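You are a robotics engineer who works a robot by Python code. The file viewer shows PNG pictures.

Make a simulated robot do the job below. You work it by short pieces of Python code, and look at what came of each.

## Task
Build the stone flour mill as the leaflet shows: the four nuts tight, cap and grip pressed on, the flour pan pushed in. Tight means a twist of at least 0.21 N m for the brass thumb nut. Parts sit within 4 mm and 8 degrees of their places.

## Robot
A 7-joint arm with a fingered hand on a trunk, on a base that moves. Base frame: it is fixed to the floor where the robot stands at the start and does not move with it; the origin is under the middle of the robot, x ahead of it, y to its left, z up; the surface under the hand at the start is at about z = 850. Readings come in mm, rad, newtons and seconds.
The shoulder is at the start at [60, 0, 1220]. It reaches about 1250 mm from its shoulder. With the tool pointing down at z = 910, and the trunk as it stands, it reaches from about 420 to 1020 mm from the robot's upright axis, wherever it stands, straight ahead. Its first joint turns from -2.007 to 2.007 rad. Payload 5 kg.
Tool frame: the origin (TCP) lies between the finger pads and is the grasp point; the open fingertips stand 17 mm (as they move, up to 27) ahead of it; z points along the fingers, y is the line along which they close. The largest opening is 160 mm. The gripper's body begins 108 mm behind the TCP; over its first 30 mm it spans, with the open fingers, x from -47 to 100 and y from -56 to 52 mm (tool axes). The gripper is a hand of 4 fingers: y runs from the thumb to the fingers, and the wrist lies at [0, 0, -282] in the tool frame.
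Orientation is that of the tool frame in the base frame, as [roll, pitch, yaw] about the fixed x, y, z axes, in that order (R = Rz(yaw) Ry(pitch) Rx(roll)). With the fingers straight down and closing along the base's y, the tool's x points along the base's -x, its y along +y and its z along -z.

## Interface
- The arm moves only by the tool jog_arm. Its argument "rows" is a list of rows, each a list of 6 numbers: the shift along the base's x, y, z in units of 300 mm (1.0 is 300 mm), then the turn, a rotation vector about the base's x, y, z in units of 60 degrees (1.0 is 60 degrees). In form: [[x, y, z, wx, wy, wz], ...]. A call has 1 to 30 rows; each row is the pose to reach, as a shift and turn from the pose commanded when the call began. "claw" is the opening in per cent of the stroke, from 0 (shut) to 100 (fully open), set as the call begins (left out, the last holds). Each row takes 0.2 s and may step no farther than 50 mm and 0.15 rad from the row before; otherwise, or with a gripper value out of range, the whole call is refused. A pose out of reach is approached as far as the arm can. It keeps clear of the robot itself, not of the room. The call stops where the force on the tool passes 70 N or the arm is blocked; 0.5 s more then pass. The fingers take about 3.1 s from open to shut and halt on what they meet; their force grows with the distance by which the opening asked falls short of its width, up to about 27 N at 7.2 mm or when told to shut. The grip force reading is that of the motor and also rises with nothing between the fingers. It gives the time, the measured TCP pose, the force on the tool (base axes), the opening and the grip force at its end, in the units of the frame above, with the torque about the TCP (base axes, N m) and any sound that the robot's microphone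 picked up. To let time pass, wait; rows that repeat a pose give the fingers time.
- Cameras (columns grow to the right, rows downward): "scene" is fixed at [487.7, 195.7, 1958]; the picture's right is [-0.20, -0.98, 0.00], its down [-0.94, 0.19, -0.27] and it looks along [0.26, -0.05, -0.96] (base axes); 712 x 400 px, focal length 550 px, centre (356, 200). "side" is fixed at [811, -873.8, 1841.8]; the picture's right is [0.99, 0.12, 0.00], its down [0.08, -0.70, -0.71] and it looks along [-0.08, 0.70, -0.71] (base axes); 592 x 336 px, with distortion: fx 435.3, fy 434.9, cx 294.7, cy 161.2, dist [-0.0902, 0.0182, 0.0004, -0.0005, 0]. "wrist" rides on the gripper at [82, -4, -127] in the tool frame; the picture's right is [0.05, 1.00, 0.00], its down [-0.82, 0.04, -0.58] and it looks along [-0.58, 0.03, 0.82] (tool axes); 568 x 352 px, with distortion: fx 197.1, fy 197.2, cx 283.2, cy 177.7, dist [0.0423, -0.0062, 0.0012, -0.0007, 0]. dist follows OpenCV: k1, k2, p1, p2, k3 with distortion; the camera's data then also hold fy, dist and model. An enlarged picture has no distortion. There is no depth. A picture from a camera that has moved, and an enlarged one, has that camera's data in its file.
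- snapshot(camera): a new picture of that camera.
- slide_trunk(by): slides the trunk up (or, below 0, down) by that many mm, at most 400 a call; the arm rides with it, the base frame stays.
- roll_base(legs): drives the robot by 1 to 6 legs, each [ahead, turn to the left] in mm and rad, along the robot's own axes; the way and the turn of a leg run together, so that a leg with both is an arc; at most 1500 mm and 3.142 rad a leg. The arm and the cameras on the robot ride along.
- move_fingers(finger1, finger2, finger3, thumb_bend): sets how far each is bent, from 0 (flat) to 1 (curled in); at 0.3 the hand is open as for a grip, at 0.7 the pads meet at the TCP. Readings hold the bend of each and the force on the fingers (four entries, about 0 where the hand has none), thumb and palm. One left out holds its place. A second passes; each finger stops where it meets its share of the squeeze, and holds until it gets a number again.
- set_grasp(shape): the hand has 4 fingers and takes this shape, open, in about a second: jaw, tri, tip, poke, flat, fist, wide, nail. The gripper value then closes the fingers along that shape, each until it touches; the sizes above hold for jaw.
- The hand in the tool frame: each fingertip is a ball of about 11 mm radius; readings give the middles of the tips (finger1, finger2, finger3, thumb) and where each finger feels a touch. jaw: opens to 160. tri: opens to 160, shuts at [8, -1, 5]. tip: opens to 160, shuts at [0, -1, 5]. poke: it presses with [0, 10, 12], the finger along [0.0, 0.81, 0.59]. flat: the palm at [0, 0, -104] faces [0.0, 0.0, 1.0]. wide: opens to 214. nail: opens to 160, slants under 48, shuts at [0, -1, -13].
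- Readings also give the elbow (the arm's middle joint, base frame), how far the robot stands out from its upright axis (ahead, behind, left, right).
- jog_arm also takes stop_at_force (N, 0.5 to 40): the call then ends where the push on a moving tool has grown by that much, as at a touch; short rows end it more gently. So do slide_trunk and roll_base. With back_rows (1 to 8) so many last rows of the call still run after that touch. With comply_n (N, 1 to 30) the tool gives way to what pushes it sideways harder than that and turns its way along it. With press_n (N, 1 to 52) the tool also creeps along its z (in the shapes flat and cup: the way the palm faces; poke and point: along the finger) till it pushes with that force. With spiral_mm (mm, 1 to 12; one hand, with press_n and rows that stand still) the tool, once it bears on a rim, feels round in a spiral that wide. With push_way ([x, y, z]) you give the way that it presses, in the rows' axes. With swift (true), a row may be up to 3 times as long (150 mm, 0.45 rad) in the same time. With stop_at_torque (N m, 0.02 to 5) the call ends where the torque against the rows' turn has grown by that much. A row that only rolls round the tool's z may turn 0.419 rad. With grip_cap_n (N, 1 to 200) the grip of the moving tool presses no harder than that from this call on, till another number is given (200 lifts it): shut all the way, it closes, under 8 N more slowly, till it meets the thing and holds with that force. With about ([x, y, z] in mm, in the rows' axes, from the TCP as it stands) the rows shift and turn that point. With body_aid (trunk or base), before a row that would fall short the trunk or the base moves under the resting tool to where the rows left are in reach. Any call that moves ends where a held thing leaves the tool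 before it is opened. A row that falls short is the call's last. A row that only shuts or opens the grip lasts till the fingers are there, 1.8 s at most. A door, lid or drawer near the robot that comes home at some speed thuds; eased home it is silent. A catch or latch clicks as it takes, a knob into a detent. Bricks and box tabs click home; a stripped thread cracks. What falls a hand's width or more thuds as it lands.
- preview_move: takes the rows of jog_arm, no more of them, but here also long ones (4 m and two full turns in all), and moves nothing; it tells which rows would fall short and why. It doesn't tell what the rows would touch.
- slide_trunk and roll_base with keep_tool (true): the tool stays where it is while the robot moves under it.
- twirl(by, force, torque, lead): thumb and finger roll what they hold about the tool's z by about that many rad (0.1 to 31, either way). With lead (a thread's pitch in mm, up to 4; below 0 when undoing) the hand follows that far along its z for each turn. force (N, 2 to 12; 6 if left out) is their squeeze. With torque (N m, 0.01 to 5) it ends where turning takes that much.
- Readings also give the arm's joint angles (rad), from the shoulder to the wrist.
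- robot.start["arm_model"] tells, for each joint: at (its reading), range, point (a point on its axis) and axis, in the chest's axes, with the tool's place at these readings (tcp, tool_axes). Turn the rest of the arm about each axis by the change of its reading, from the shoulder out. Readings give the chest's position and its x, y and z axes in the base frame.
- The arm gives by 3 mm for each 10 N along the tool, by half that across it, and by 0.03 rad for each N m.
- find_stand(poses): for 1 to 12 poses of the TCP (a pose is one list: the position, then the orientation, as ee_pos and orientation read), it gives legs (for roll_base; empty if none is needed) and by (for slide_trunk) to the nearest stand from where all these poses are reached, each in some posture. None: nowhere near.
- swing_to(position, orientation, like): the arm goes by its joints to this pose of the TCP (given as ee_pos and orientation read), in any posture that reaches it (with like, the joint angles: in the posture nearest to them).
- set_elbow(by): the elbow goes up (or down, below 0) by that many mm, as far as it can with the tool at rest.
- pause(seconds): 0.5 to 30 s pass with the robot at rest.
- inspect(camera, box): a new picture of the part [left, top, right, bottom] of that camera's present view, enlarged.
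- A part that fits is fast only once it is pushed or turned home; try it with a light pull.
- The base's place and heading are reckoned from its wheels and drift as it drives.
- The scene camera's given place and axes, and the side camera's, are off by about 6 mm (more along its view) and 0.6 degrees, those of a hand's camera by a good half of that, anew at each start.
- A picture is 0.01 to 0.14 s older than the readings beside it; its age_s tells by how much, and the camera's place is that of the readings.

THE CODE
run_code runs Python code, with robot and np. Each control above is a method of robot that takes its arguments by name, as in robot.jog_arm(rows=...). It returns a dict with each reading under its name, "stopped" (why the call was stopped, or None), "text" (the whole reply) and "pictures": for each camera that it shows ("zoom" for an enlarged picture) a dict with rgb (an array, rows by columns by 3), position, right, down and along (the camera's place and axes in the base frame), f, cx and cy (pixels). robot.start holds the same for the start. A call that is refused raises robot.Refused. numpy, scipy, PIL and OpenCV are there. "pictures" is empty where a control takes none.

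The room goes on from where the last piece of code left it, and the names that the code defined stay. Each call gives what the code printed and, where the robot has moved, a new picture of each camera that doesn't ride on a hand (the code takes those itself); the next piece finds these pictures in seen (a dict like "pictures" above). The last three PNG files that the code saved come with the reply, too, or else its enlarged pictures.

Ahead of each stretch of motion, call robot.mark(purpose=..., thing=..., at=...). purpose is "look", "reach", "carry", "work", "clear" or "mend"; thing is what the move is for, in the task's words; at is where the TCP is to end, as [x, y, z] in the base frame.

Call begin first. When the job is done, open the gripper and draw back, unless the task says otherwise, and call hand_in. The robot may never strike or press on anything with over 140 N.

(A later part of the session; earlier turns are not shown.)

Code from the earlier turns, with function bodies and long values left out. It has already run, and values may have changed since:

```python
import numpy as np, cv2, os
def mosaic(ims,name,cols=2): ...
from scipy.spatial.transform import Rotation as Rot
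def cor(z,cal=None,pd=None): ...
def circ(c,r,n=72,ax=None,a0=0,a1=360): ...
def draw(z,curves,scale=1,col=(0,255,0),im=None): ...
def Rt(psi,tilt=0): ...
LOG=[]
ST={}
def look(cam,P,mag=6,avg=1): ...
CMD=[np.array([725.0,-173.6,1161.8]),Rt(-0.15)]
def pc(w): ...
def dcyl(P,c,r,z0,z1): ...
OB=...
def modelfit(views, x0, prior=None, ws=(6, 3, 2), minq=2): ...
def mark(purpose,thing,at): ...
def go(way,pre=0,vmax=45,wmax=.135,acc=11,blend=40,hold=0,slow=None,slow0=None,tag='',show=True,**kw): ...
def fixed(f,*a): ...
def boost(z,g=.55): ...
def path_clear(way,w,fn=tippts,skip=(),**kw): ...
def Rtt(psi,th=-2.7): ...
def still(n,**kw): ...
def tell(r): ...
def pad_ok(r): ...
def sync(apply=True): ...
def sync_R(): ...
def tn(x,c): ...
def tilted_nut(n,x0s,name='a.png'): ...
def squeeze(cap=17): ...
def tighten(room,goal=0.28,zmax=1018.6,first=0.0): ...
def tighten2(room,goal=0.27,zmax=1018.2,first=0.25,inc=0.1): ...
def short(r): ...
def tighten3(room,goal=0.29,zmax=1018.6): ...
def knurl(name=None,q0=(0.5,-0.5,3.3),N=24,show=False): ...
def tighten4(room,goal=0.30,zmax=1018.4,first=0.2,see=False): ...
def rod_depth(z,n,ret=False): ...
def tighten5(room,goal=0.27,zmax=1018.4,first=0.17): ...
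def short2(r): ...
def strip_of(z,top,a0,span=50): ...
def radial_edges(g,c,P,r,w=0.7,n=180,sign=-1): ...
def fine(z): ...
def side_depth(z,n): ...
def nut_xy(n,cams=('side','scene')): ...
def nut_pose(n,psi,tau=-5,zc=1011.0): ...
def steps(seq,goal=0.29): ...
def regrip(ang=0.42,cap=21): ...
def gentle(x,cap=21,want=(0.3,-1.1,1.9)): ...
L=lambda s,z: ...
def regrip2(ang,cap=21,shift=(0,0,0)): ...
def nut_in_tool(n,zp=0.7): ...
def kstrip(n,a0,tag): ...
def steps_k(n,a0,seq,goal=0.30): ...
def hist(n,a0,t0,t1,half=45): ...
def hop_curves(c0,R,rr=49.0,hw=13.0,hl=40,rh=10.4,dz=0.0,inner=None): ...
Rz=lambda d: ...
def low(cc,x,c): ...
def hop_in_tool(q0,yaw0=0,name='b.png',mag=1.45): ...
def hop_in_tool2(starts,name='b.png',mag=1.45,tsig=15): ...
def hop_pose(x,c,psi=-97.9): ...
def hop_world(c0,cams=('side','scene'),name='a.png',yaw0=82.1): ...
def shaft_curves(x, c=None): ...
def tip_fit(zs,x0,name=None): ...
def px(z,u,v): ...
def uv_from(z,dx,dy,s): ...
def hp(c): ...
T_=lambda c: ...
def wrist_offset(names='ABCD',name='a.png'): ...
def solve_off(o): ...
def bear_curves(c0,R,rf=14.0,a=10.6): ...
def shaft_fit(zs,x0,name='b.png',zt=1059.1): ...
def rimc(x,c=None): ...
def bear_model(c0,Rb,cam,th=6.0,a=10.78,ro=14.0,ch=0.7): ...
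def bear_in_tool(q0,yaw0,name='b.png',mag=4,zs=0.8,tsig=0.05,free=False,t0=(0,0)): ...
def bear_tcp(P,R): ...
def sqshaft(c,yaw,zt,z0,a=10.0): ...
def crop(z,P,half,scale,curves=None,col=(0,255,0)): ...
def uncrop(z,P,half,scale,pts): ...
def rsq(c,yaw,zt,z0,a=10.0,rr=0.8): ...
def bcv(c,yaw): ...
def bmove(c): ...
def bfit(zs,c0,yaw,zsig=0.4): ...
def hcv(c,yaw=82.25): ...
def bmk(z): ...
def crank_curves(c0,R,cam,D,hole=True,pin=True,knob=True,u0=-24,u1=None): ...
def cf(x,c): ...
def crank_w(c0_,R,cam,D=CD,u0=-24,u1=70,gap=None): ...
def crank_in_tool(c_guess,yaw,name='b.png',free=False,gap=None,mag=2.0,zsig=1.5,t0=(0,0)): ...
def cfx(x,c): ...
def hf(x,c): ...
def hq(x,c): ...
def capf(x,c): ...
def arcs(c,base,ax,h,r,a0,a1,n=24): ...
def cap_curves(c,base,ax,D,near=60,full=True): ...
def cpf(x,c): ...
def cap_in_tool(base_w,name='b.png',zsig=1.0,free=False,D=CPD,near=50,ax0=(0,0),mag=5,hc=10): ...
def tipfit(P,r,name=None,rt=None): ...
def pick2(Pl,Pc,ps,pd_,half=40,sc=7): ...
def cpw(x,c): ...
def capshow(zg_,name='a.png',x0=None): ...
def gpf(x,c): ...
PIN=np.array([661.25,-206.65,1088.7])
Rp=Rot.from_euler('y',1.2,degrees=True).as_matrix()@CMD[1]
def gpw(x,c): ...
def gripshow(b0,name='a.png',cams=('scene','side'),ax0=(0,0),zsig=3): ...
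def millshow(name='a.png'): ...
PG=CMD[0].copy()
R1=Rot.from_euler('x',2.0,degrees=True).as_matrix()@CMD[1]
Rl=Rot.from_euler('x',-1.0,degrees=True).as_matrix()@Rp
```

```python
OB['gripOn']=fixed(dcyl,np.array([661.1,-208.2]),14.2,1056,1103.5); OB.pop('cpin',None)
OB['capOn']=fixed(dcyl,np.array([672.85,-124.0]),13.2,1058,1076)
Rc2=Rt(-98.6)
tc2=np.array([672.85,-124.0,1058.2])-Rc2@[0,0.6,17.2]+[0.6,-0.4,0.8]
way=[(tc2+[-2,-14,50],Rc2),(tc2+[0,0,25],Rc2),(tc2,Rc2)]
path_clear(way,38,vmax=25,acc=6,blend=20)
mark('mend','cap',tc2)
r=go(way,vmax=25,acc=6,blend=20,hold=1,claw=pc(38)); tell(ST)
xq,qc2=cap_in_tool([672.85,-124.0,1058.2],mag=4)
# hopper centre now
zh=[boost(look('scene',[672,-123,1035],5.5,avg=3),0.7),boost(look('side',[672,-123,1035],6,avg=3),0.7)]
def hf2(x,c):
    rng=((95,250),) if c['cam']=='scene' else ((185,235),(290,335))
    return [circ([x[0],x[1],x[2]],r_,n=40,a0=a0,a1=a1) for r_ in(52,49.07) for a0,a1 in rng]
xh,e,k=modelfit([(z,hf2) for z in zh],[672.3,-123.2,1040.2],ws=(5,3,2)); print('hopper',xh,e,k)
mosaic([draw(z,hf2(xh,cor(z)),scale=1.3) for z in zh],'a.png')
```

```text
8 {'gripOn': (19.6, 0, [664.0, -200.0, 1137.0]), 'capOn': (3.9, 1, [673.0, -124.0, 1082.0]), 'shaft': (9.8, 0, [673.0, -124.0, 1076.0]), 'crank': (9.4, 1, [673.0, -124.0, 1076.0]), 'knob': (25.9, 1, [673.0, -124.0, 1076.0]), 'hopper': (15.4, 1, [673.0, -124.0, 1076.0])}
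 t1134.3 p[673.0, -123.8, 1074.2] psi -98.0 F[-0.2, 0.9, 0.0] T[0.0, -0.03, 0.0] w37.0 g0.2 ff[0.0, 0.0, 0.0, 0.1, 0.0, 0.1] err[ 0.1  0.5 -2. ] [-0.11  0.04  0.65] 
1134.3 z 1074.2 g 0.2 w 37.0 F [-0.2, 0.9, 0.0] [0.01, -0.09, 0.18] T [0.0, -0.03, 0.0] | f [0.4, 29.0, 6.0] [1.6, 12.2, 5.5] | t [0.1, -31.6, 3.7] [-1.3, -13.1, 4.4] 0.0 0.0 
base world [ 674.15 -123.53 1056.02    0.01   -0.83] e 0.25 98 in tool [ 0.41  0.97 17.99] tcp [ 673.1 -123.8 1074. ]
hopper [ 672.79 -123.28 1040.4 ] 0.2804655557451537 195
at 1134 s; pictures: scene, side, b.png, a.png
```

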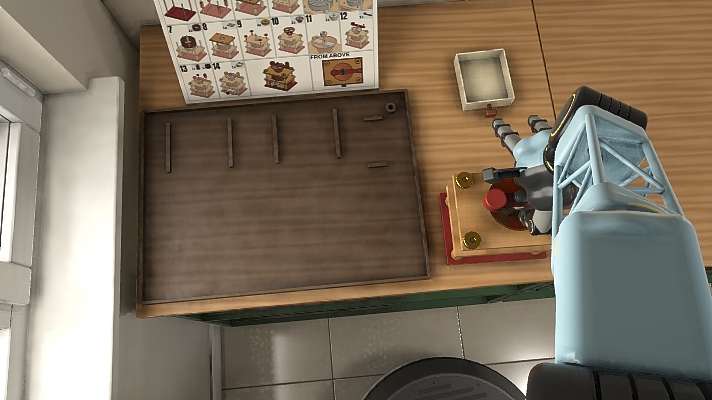

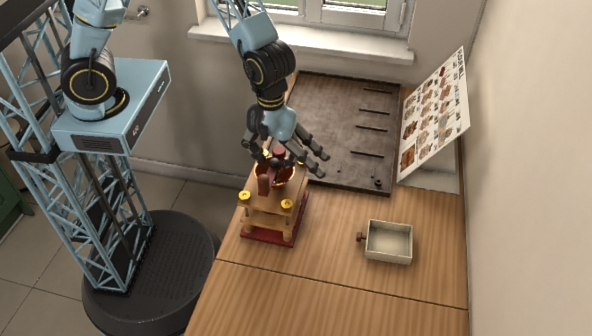

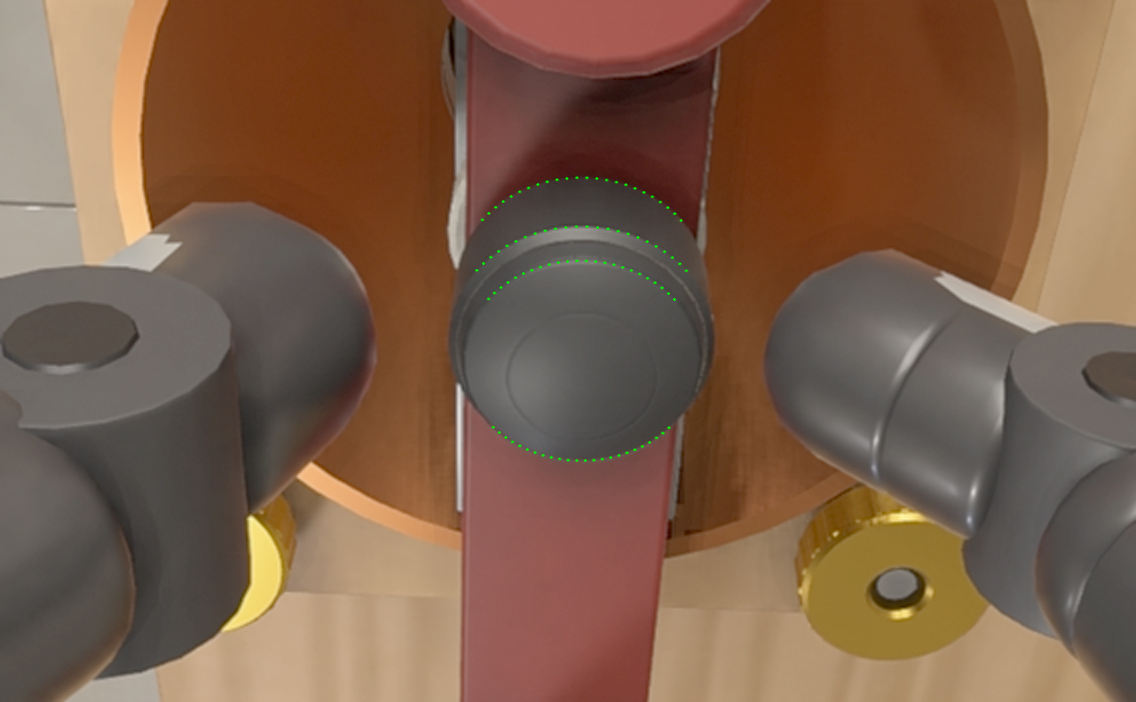

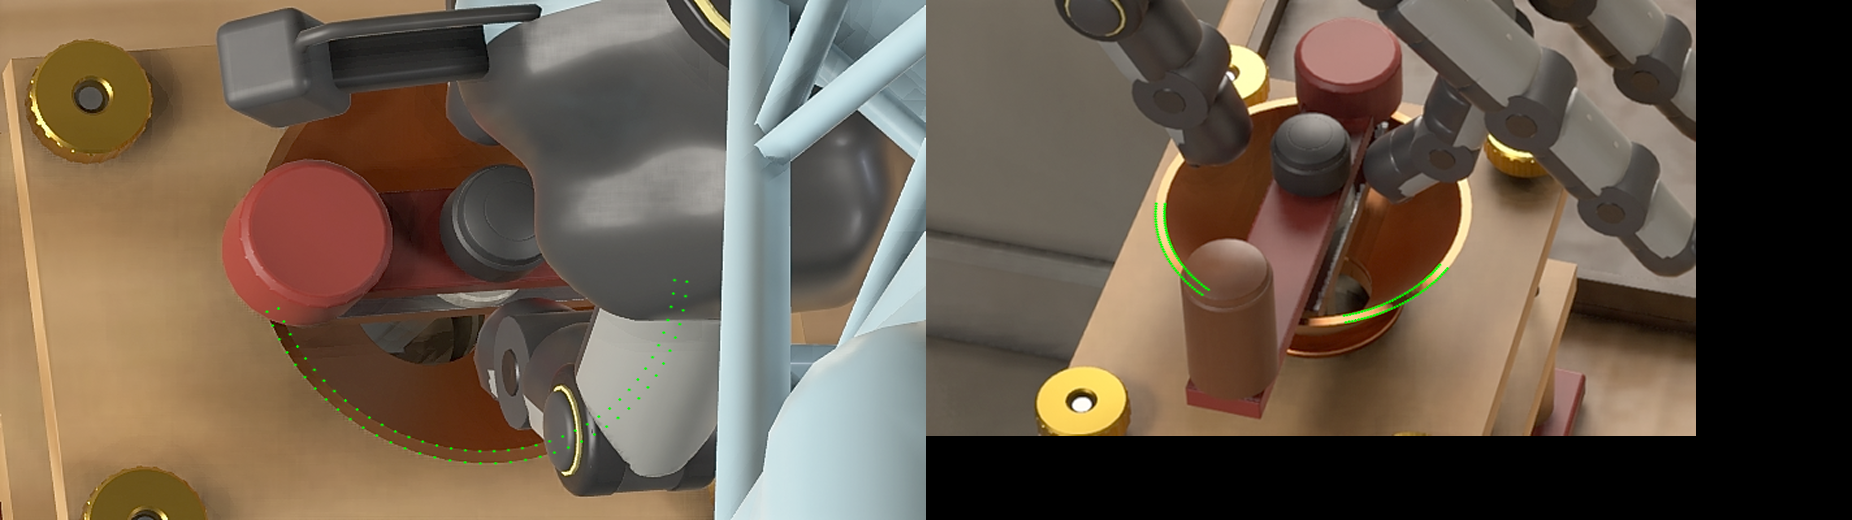

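```python
d=CMD[1]@[0.4,0.5,0]+[0,0,-2.6]
r=go([(CMD[0]+d,CMD[1].copy())],vmax=2,acc=2,hold=7,claw=0,grip_cap_n=11,show=False); tell(ST)
xa=capshow(1058.2,name=None or 'b.png')
PC=CMD[0].copy()
r=go([(PC+[0,0,2.6],CMD[1].copy())],vmax=1.0,acc=1.0,hold=4,stop_at_force=4,show=True); tell(ST)
xb_=capshow(1059.5)
```

```text
1136.8 z 1072.2 g 10.8 w 21.3 F [-0.2, -0.6, -0.5] [-0.43, 0.04, 0.08] T [0.01, -0.03, -0.02] | f [-0.1, 21.8, 6.0] [1.9, 12.6, 5.9] | t [0.0, -22.4, 4.1] [-1.9, -12.1, 4.2] 8.6 9.1 
cap base [ 673.   -123.84 1058.3    -0.44   -0.12] e 0.20 164
 t1138.4 p[674.1, -124.7, 1075.5] psi -98.0 F[-0.76, 0.0, -1.03] T[-0.02, -0.03, -0.01] w21.4 g10.4 ff[0.0, 8.7, 0.0, 0.0, 9.3, 0.0] err[ 0.7 -0.7 -0.7] [-0.11  0.04  0.65] touch: [-, [2.4, 13.4, 5.9], -, [-2.4, -12.3, 4.3]]
1138.4 z 1075.5 g 10.4 w 21.4 F [-0.6, -0.2, -1.5] [-0.76, 0.0, -1.03] T [-0.02, -0.03, -0.01] | f [-0.1, 21.8, 6.0] [2.4, 13.4, 5.9] | t [0.0, -22.4, 4.1] [-2.4, -12.3, 4.3] 8.7 9.3 
cap base [ 673.8  -123.9  1061.8     0.53    0.02] e 0.25 173
at 1138 s; pictures: scene, side, b.png, a.png
```

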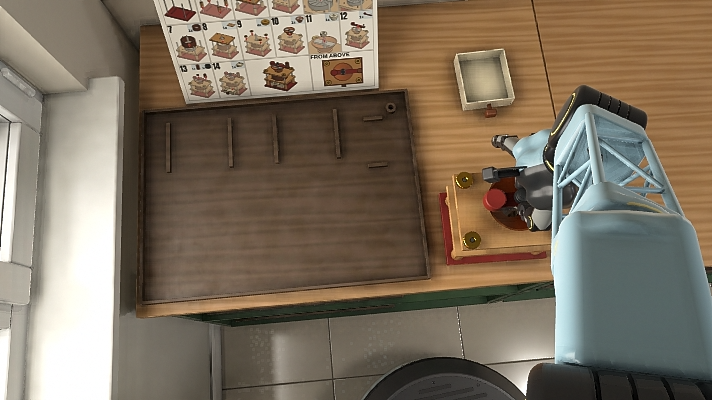

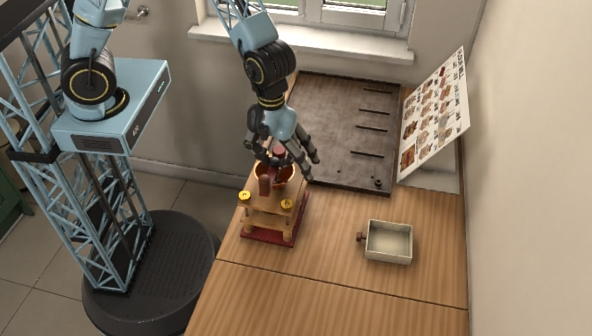

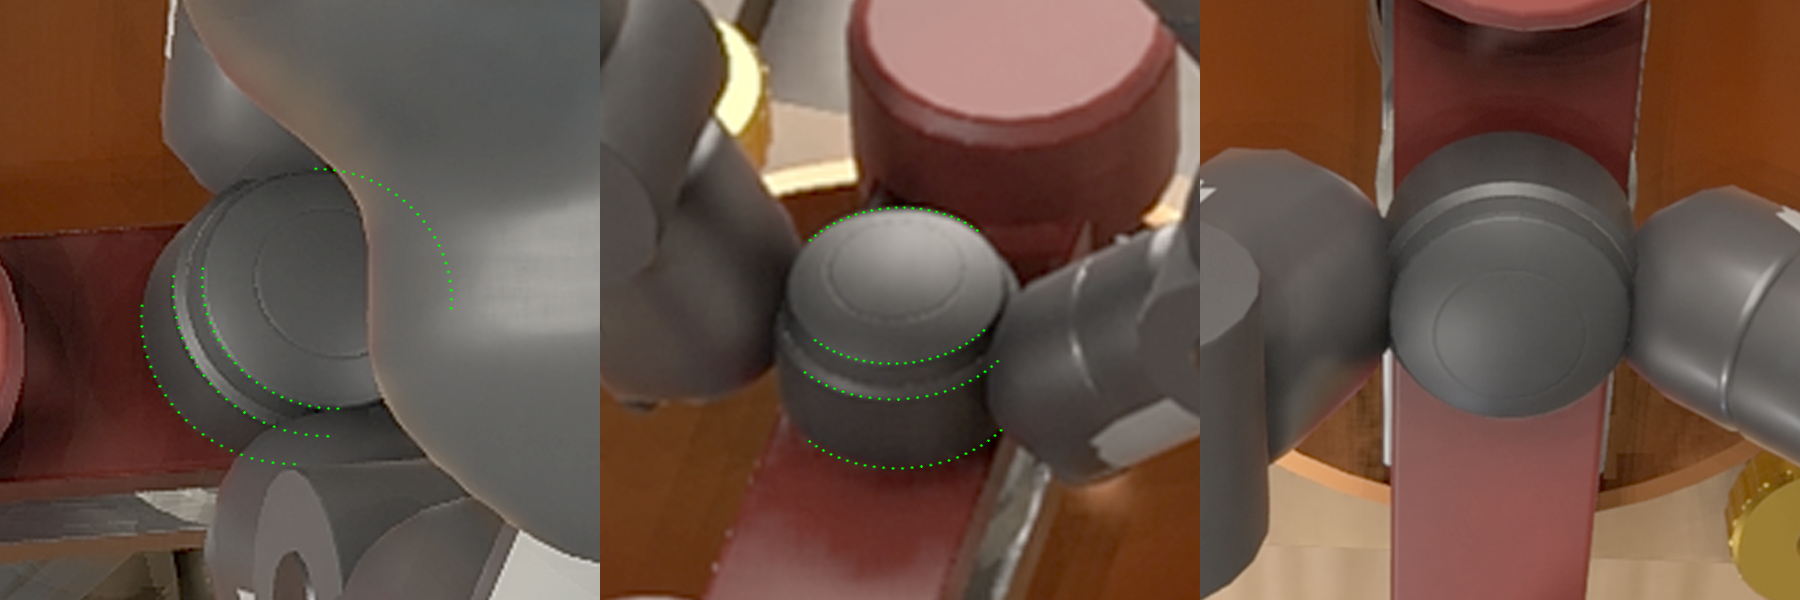

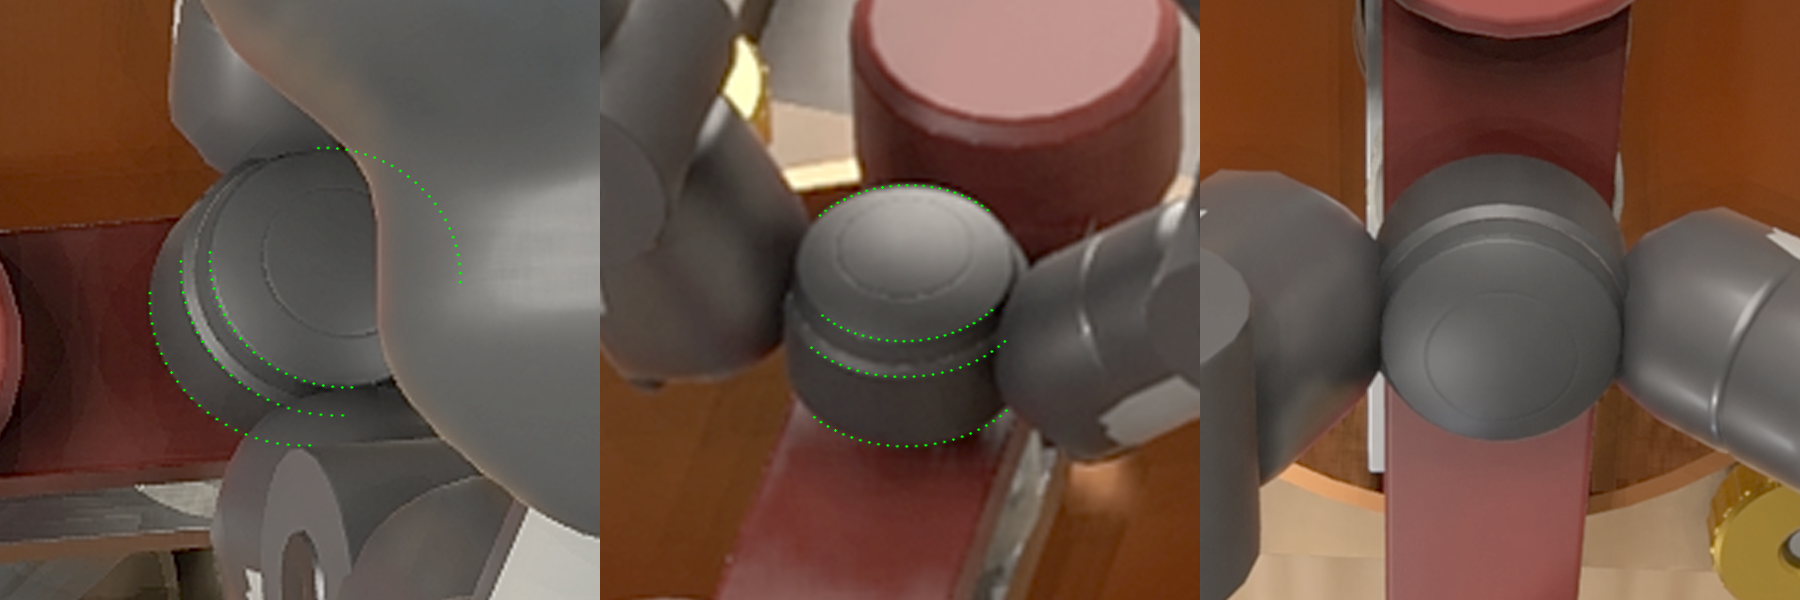

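```python
last=None
for i,l in enumerate(LOG):
    if 'mean force' in l and l['grip_force']>2 and l['ee_pos'][2]>900 and l['clock']<520:
        print(i,l['clock'],l['shape'],np.round(l['ee_pos']).tolist(),'w',l['grip_width'],'mF',l['mean force'])
print('free:',[ (l['clock'],l['mean force']) for l in LOG if 'mean force' in l and l['grip_force']<0.5 and l['clock']>1000])
```

```text
16 42.1 tip [679.0, 446.0, 910.0] w 19.8 mF [-0.25, 0.21, 0.08]
22 61.8 tip [685.0, 496.0, 909.0] w 18.1 mF [-0.02, -0.01, 0.04]
28 81.8 tip [692.0, 549.0, 908.0] w 20.5 mF [-0.07, -0.09, -0.1]
35 102.5 tip [962.0, 438.0, 901.0] w 24.8 mF [-0.08, 1.28, 3.75]
41 116.6 wide [772.0, 16.0, 930.0] w 195.3 mF [0.96, -1.05, 0.54]
48 138.4 jaw [733.0, 1.0, 947.0] w 133.8 mF [-0.07, 0.01, -0.05]
64 182.6 tip [963.0, 23.0, 958.0] w 7.6 mF [0.03, -0.02, 0.04]
88 249.3 jaw [781.0, 257.0, 908.0] w 107.9 mF [-0.07, 0.05, -0.06]
89 249.9 jaw [781.0, 258.0, 908.0] w 103.1 mF [-0.31, 0.0, 0.36]
97 275.2 jaw [670.0, -122.0, 1031.0] w 136.4 mF [-0.04, -0.13, -2.15]
108 362.3 tip [608.0, -194.0, 1018.0] w 25.7 mF [-0.22, 0.36, 0.06]
113 377.3 tip [607.0, -192.0, 1017.0] w 27.1 mF [-1.05, 0.03, 2.03]
114 378.8 tip [608.0, -192.0, 1015.0] w 26.1 mF [-3.75, -0.67, 0.55]
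122 414.2 tip [607.0, -192.0, 1017.0] w 25.1 mF [-2.78, -1.42, 0.42]
145 506.2 tip [736.0, -48.0, 1024.0] w 22.8 mF [-0.74, 4.33, 14.77]
146 507.7 tip [737.0, -51.0, 1024.0] w 22.1 mF [1.73, 3.64, 14.04]
147 509.2 tip [738.0, -50.0, 1025.0] w 22.0 mF [3.48, 0.95, 13.62]
148 511.0 tip [739.0, -50.0, 1025.0] w 20.1 mF [3.17, -1.18, 14.17]
152 519.7 tip [737.0, -49.0, 1018.0] w 22.2 mF [0.27, 1.2, 0.23]
free: [(1043.2, [-0.17, 0.12, -0.16]), (1050.8, [0.07, 0.06, 0.87]), (1076.7, [0.08, 0.18, 0.44]), (1130.7, [0.01, -0.09, 0.18])]
at 1138 s; pictures: none, as the robot has not moved
```

```python
for i in range(62,74):
    l=LOG[i]; print(i,l['clock'],l['shape'],np.round(l['ee_pos']).tolist(),'w',l['grip_width'],l['grip_force'],'F',l['wrist_force'],l.get('mean force'))
import collections
print(collections.Counter([ln_ for l in LOG for ln_ in l['text'].split('\n') if ln_.startswith('heard')]))
print([(l['clock'],ln_) for l in LOG for ln_ in l['text'].split('\n') if ln_.startswith('heard')])
```

```text
62 175.9 tip [671.0, -119.0, 1048.0] w 160.1 0.0 F [0.1, -0.4, 0.0] None
63 180.3 tip [963.0, 22.0, 959.0] w 50.8 0.1 F [-0.1, -0.2, 0.6] None
64 182.6 tip [963.0, 23.0, 958.0] w 7.6 15.6 F [-0.4, -0.2, -0.1] [0.03, -0.02, 0.04]
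65 184.2 tip [961.0, 24.0, 1003.0] w 6.7 16.0 F [-0.2, 0.0, -1.9] None
66 187.8 tip [670.0, -124.0, 1051.0] w 6.7 15.6 F [0.3, 0.2, -1.4] None
67 190.3 tip [673.0, -126.0, 1030.0] w 7.0 15.7 F [-0.4, -0.1, -1.0] None
68 194.0 tip [672.0, -124.0, 1103.0] w 50.5 0.1 F [0.3, 0.1, 0.0] None
69 194.9 nail [672.0, -125.0, 1103.0] w 159.6 0.1 F [-0.1, 0.0, 0.0] None
70 198.6 nail [667.0, 335.0, 964.0] w 34.7 0.1 F [0.3, -0.1, 0.1] None
71 202.0 nail [666.0, 337.0, 931.0] w 35.5 0.0 F [-0.2, 0.5, -0.1] None
72 203.5 nail [664.0, 338.0, 872.0] w 35.5 0.0 F [0.3, 0.2, 0.0] None
73 205.7 nail [667.0, 337.0, 856.0] w 36.2 0.1 F [-0.1, -0.3, 1.0] None
Counter({'heard: snap': 2})
[(1088.1, 'heard: snap'), (1121.0, 'heard: snap')]
at 1138 s; pictures: none, as the robot has not moved
```

```python
r=go([(PC+[-1.3,0.9,2.0],CMD[1].copy())],vmax=0.8,acc=0.8,hold=10); tell(ST)
xb_=capshow(1061)
```

```text
t1141.1 p[671.6, -122.2, 1074.6] psi -98.0 F[0.93, -0.67, -0.01] T[-0.01, 0.0, -0.02] w21.4 g10.6 ff[0.0, 9.8, 0.0, 0.0, 8.8, 0.0] err[-0.5  0.9 -1. ] [-0.11  0.04  0.65] touch: [-, [2.9, 13.4, 6.8], -, [-1.6, -11.9, 4.1]]
1141.1 z 1074.6 g 10.6 w 21.4 F [0.8, -0.2, -0.5] [0.93, -0.67, -0.01] T [-0.01, 0.0, -0.02] | f [-0.1, 21.8, 6.0] [2.9, 13.4, 6.8] | t [0.0, -22.4, 4.1] [-1.6, -11.9, 4.1] 9.8 8.8 
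cap base [ 672.89 -122.76 1061.49   -0.34    0.2 ] e 0.25 161
at 1141 s; pictures: scene, side, a.png
```

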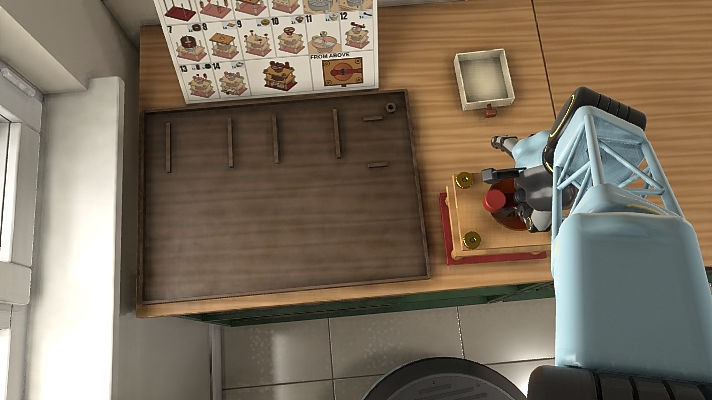

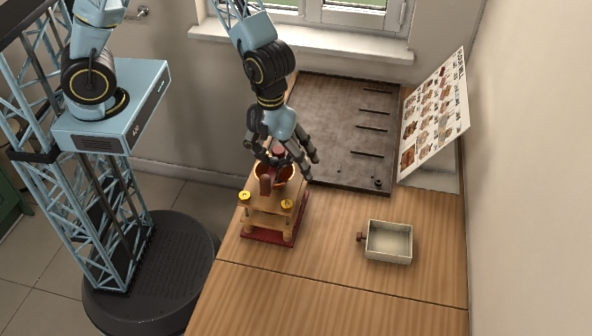

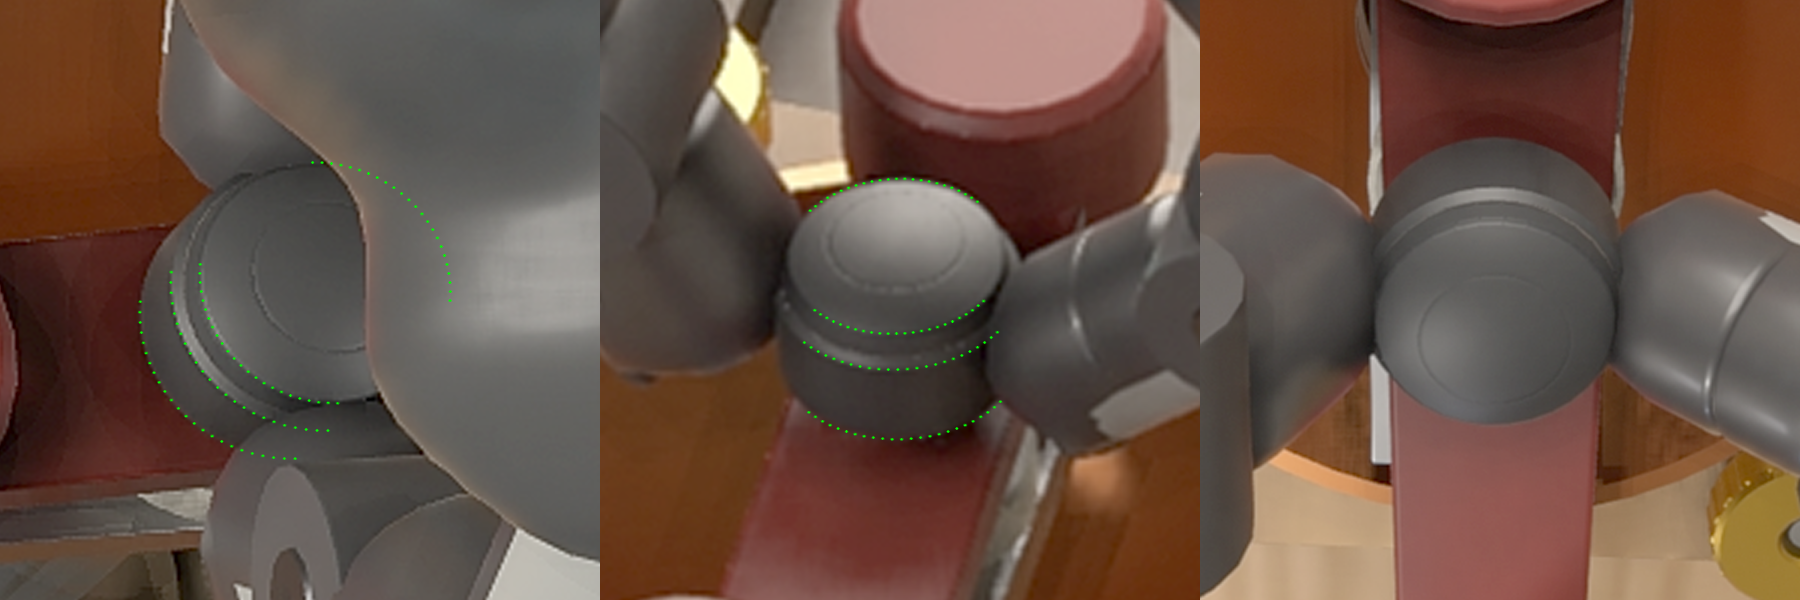

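```python
mark('work','cap',PC+[0,0,-2])
r=go([(PC+[-0.7,0.45,0.5],CMD[1].copy()),(PC+[-0.7,0.45,-4.6],CMD[1].copy())],vmax=0.9,acc=0.9,blend=0.3,hold=3,stop_at_force=12); tell(ST)
xb_=capshow(1058.3)
```

```text
t1143.5 p[672.8, -122.6, 1070.2] psi -98.0 F[-0.19, -0.48, 7.79] T[-0.02, -0.01, -0.01] w21.8 g11.2 ff[0.1, 11.5, 0.0, 0.0, 11.6, 0.0] err[0.1 0.9 1.2] [-0.13 -0.07  0.65] touch: [-, [1.5, 12.9, 4.9], -, [-2.0, -11.7, 4.1]]
1143.5 z 1070.2 g 11.2 w 21.8 F [-0.4, 0.4, 7.7] [-0.19, -0.48, 7.79] T [-0.02, -0.01, -0.01] | f [0.0, 21.0, 5.1] [1.5, 12.9, 4.9] | t [0.0, -22.4, 4.1] [-2.0, -11.7, 4.1] 11.5 11.6 
cap base [ 673.36 -122.8  1058.08   -0.37    0.4 ] e 0.22 167
at 1144 s; pictures: scene, side, a.png
```

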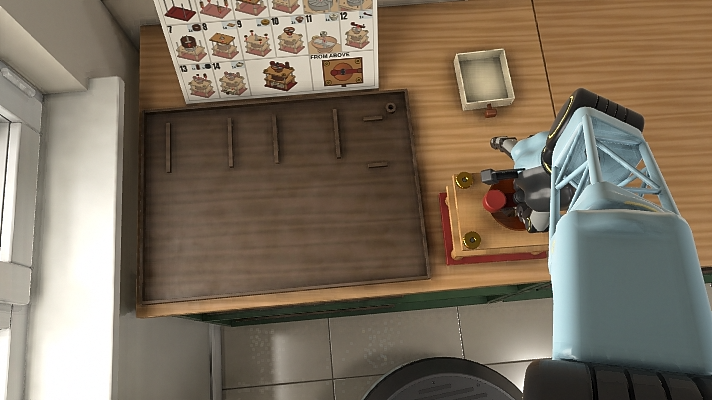

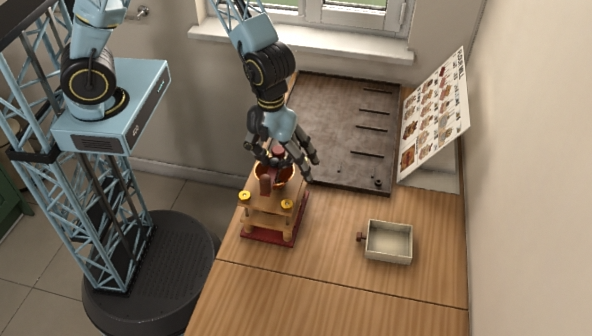

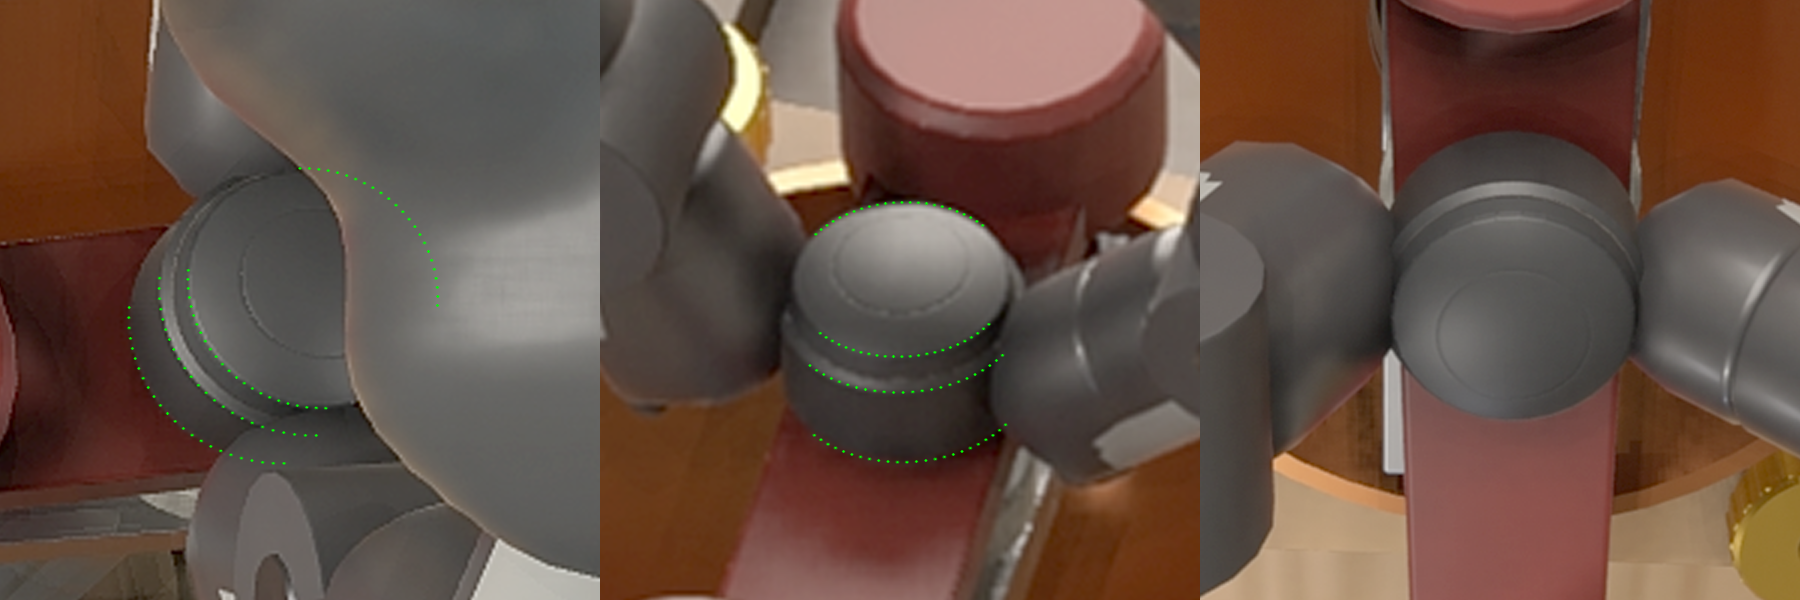

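```python
r=go([(PC+[-0.7,0.3,-6.4],CMD[1].copy())],vmax=0.9,acc=0.9,hold=2,stop_at_force=12); tell(ST)
r=go([(PC+[-0.9,0.25,3.8],CMD[1].copy())],vmax=1.8,acc=1.2,hold=9); tell(ST)
xb_=capshow(1062.5,name='b.png')
r=go([(PC+[-0.7,0.25,1.2],CMD[1].copy())],vmax=0.9,acc=0.9,hold=9); tell(ST)
xb_=capshow(1060.5)
```

```text
t1144.7 p[672.6, -122.1, 1069.8] psi -98.1 F[0.09, -0.14, 10.58] T[-0.01, -0.02, 0.0] w22.9 g10.6 ff[0.1, 12.2, 0.0, 0.1, 12.2, 0.0] err[-0.1  1.6  2.6] [-0.13 -0.07  0.53] touch: [-, [0.9, 13.1, 5.0], -, [-2.2, -11.6, 3.8]]
1144.7 z 1069.8 g 10.6 w 22.9 F [-0.8, 0.6, 10.0] [0.09, -0.14, 10.58] T [-0.01, -0.02, 0.0] | f [0.0, 21.0, 5.1] [0.9, 13.1, 5.0] | t [0.0, -22.4, 4.1] [-2.2, -11.6, 3.8] 12.2 12.2 
 t1148.0 p[673.0, -122.7, 1076.1] psi -98.0 F[0.09, -0.11, -1.81] T[0.02, 0.0, 0.01] w22.3 g10.8 ff[0.0, 9.7, 0.0, 0.0, 9.6, 0.0] err[ 0.5  1.  -1.3] [-0.11  0.04  0.65] touch: [-, [0.6, 12.9, 5.6], -, [-1.9, -12.3, 4.2]]
1148.0 z 1076.1 g 10.8 w 22.3 F [0.5, 0.4, -1.6] [0.09, -0.11, -1.81] T [0.02, 0.0, 0.01] | f [0.1, 20.5, 5.5] [0.6, 12.9, 5.6] | t [0.0, -22.4, 4.1] [-1.9, -12.3, 4.2] 9.7 9.6 
cap base [ 672.8  -123.03 1063.27   -0.03    0.28] e 0.25 171
 t1150.7 p[672.6, -122.6, 1073.0] psi -98.0 F[-0.15, -0.07, 0.09] T[-0.05, 0.01, 0.0] w22.3 g10.5 ff[0.0, 9.7, 0.0, 0.1, 9.8, 0.0] err[-0.1  1.1 -1.8] [-0.11  0.04  0.65] touch: [-, [1.3, 13.3, 5.0], -, [-2.2, -11.7, 4.0]]
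1150.7 z 1073.0 g 10.5 w 22.3 F [0.3, 0.0, 0.4] [-0.15, -0.07, 0.09] T [-0.05, 0.01, 0.0] | f [0.1, 20.5, 5.5] [1.3, 13.3, 5.0] | t [0.0, -22.4, 4.1] [-2.2, -11.7, 4.0] 9.7 9.8 
cap base [ 673.09 -123.32 1060.88   -0.13   -0.07] e 0.24 172
at 1151 s; pictures: scene, side, b.png, a.png
```

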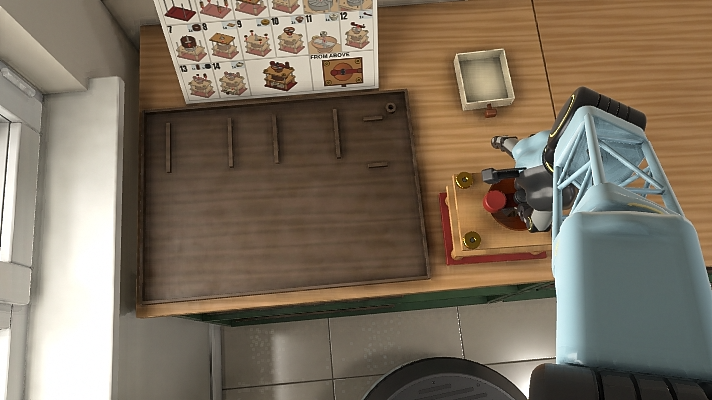

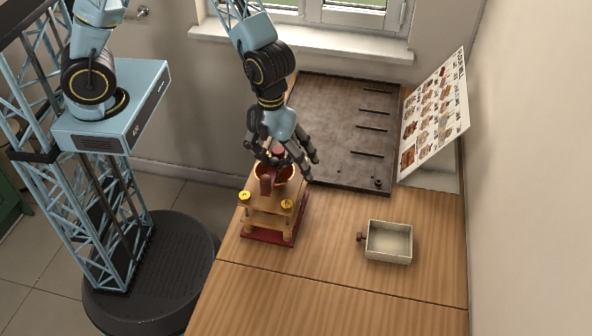

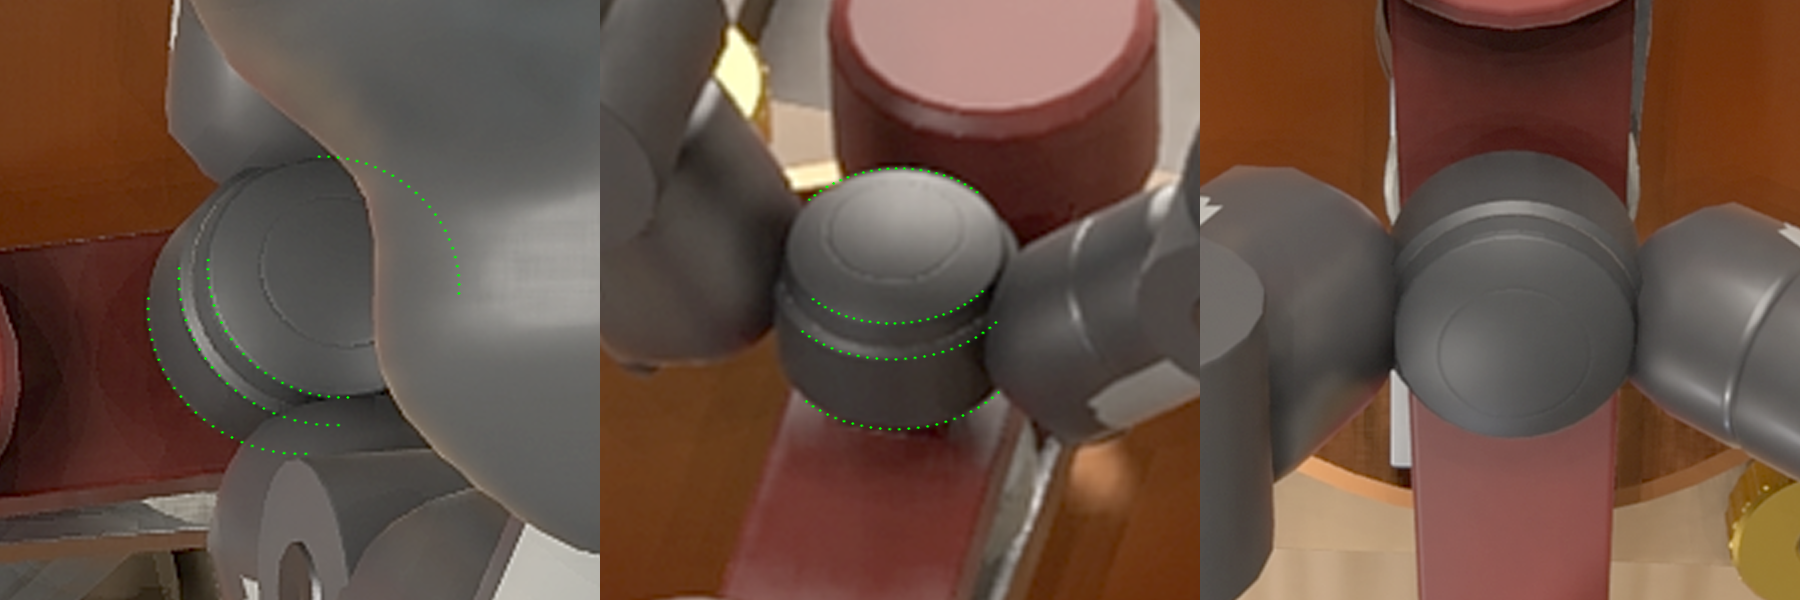

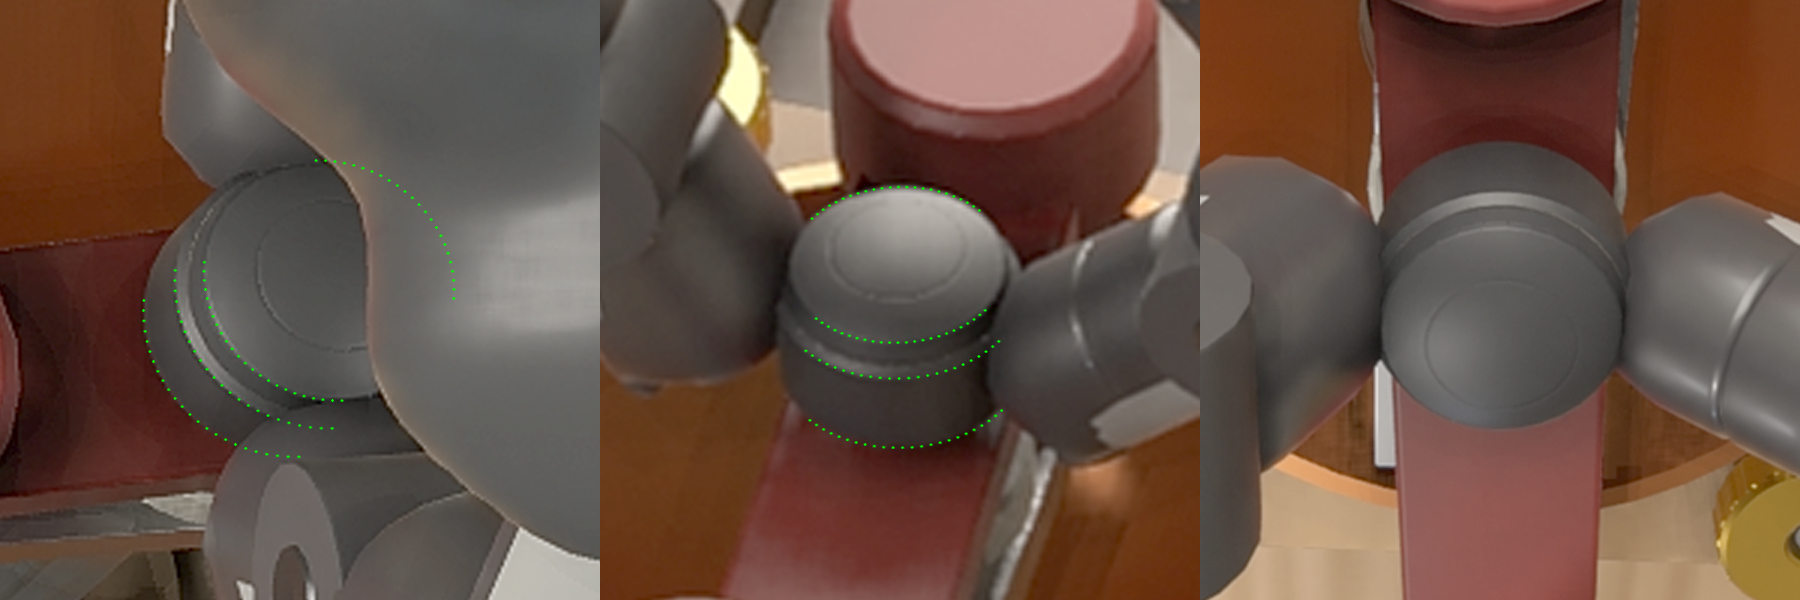

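```python
def state(name='a.png'):
    zsd=boost(look('side',[668,-150,1060],6,avg=4),0.7); zsc=boost(look('scene',[672,-135,1060],4.4,avg=4),0.7)
    # grip (side camera, z known)
    best=None
    for dx in(-2,0,2,4,6):
        x,e,k=modelfit([(zsd,gpw)],[661+dx,-207.5,1056.3,0,0],lambda y:np.r_[(y[2]-1056.3)/0.3,y[3:5]/1.5],ws=(6,4,2))
        if best is None or k/(e+.3)>best[2]/(best[1]+.3): best=(x,e,k)
    g=best[0]
    def kf(x,c): return [circ([x[0],x[1],1071.0],15.9,n=40,a0=0,a1=351)]
    bk=None
    for dx in(-3,0,3):
        x,e,k=modelfit([(zsc,kf)],[678.5+dx,-78.5],ws=(6,4,2))
        if bk is None or k/(e+.3)>bk[2]/(bk[1]+.3): bk=(x,e,k)
    kn=bk[0]
    xh,e,k=modelfit([(zsc,hf2),(zsd,hf2)],[672.3,-122.8,1040.3],lambda y:[(y[2]-1040.3)/0.3],ws=(6,4,2))
    v=g[:2]-kn; yaw=np.degrees(np.arctan2(v[1],v[0]))
    print('grip',np.round(g,2),'knob',np.round(kn,2),'len %.1f yaw %.2f'%(np.linalg.norm(v),yaw),'hub',np.round(kn+v*45.3/130.5,2),'hopper',np.round(xh,2))
    mosaic([draw(zsc,kf(kn,0)+hf2(xh,cor(zsc)),scale=1.35),draw(zsd,gpw(g,cor(zsd))+hf2(xh,cor(zsd)),scale=1.6)],name)
    return g,kn,xh,yaw
g,kn,xh,yaw=state()
print('ideal grip',np.array([671.5,-121.8])+85*np.array([np.cos(np.radians(-97.63)),np.sin(np.radians(-97.63))]))
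```

```text
grip [ 664.73 -202.28 1048.93   -0.68    0.64] knob [676.14 -77.69] len 125.1 yaw -95.24 hub [ 672.18 -120.94] hopper [ 672.81 -123.27 1040.39]
ideal grip [ 660.21 -206.05]
at 1151 s; pictures: a.png
```

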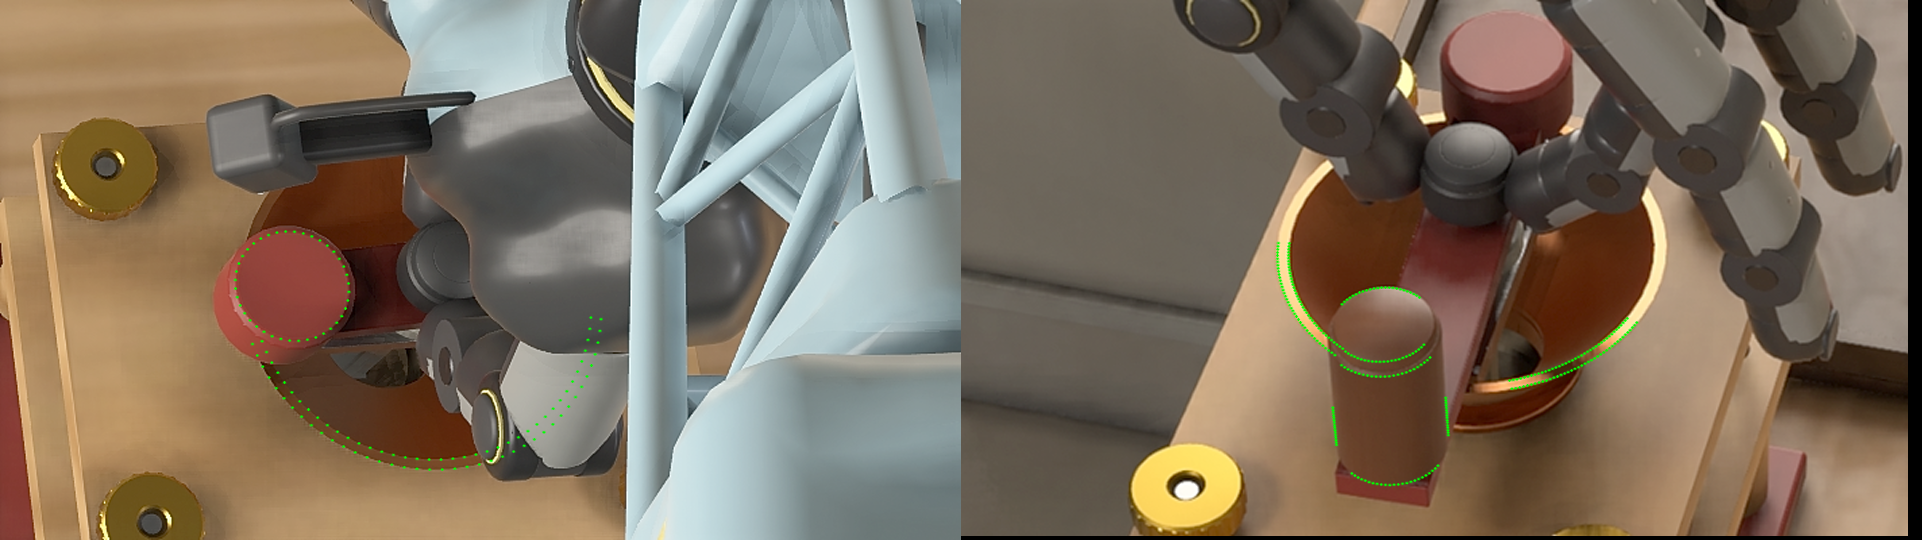

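```python
def state(name='a.png',g0=(661,-207.0),k0=(678,-77.5)):
    zsd=boost(look('side',[668,-150,1060],6,avg=4),0.7); zsc=boost(look('scene',[672,-135,1060],4.4,avg=4),0.7)
    gf=lambda x,c: gpw(np.r_[x[0],x[1],1056.3,x[2],x[3]],c)
    best=None
    for dx in(-3,-1,1,3,5):
        x,e,k=modelfit([(zsd,gf)],[g0[0]+dx,g0[1],0,0],lambda y:y[2:4]/1.0,ws=(6,4,2))
        if best is None or k/(e+.3)>best[2]/(best[1]+.3): best=(x,e,k)
    g=best[0]
    def kf(x,c): return [circ([x[0],x[1],1071.0],15.9,n=40,a0=0,a1=351)]
    bk=None
    for dx in(-3,-1.5,0,1.5,3):
        x,e,k=modelfit([(zsc,kf)],[k0[0]+dx,k0[1]],ws=(4,3,2))
        if bk is None or k/(e+.3)>bk[2]/(bk[1]+.3): bk=(x,e,k)
    kn=bk[0]
    xh,e,k=modelfit([(zsc,hf2),(zsd,hf2)],[672.0,-122.4,1040.3],lambda y:[(y[2]-1040.3)/0.3],ws=(6,4,2))
    v=g[:2]-kn; yaw=np.degrees(np.arctan2(v[1],v[0]))
    print('grip',np.round(g,2),'knob',np.round(kn,2),'len %.1f yaw %.2f'%(np.linalg.norm(v),yaw),'hub',np.round(kn+v*45.3/130.5,2),'hopper',np.round(xh,2))
    mosaic([draw(zsc,kf(kn,0)+hf2(xh,cor(zsc)),scale=1.35),draw(zsd,gf(g,cor(zsd))+hf2(xh,cor(zsd)),scale=1.6)],name)
    return g,kn,xh,yaw
state()
mark('work','shaft',PC+[-2.5,2,-1])
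R1=Rz(-2.5)@CMD[1]
r=go([(PC+[-1.2,0.8,-1.4],CMD[1].copy()),(PC+[-3.3,2.6,-1.6],R1)],vmax=0.8,acc=0.8,blend=0.3,wmax=0.015,hold=3,stop_at_force=7); tell(ST)
g,kn,xh,yaw=state()
```

```text
grip [ 666.35 -208.6    -0.92    0.4 ] knob [676.09 -77.69] len 131.3 yaw -94.26 hub [ 672.71 -123.14] hopper [ 672.81 -123.28 1040.39]
 t1153.1 p[669.8, -122.0, 1071.5] psi -100.4 F[2.52, -1.35, 0.42] T[-0.02, -0.03, -0.01] w22.0 g10.8 ff[0.0, 11.4, 0.0, 0.0, 8.4, 0.0] err[-0.3 -0.6 -0.5] [-0.15 -0.18  0.68] touch: [-, [1.7, 13.2, 6.3], -, [-1.4, -12.0, 4.4]]
1153.1 z 1071.5 g 10.8 w 22.0 F [1.8, -0.9, 1.6] [2.52, -1.35, 0.42] T [-0.02, -0.03, -0.01] | f [0.1, 20.5, 5.5] [1.7, 13.2, 6.3] | t [0.0, -22.4, 4.1] [-1.4, -12.0, 4.4] 11.4 8.4 
grip [ 665.64 -207.82   -1.      0.42] knob [675.15 -76.97] len 131.2 yaw -94.16 hub [ 671.85 -122.39] hopper [ 672.61 -123.05 1040.38]
at 1153 s; pictures: scene, side, a.png
```

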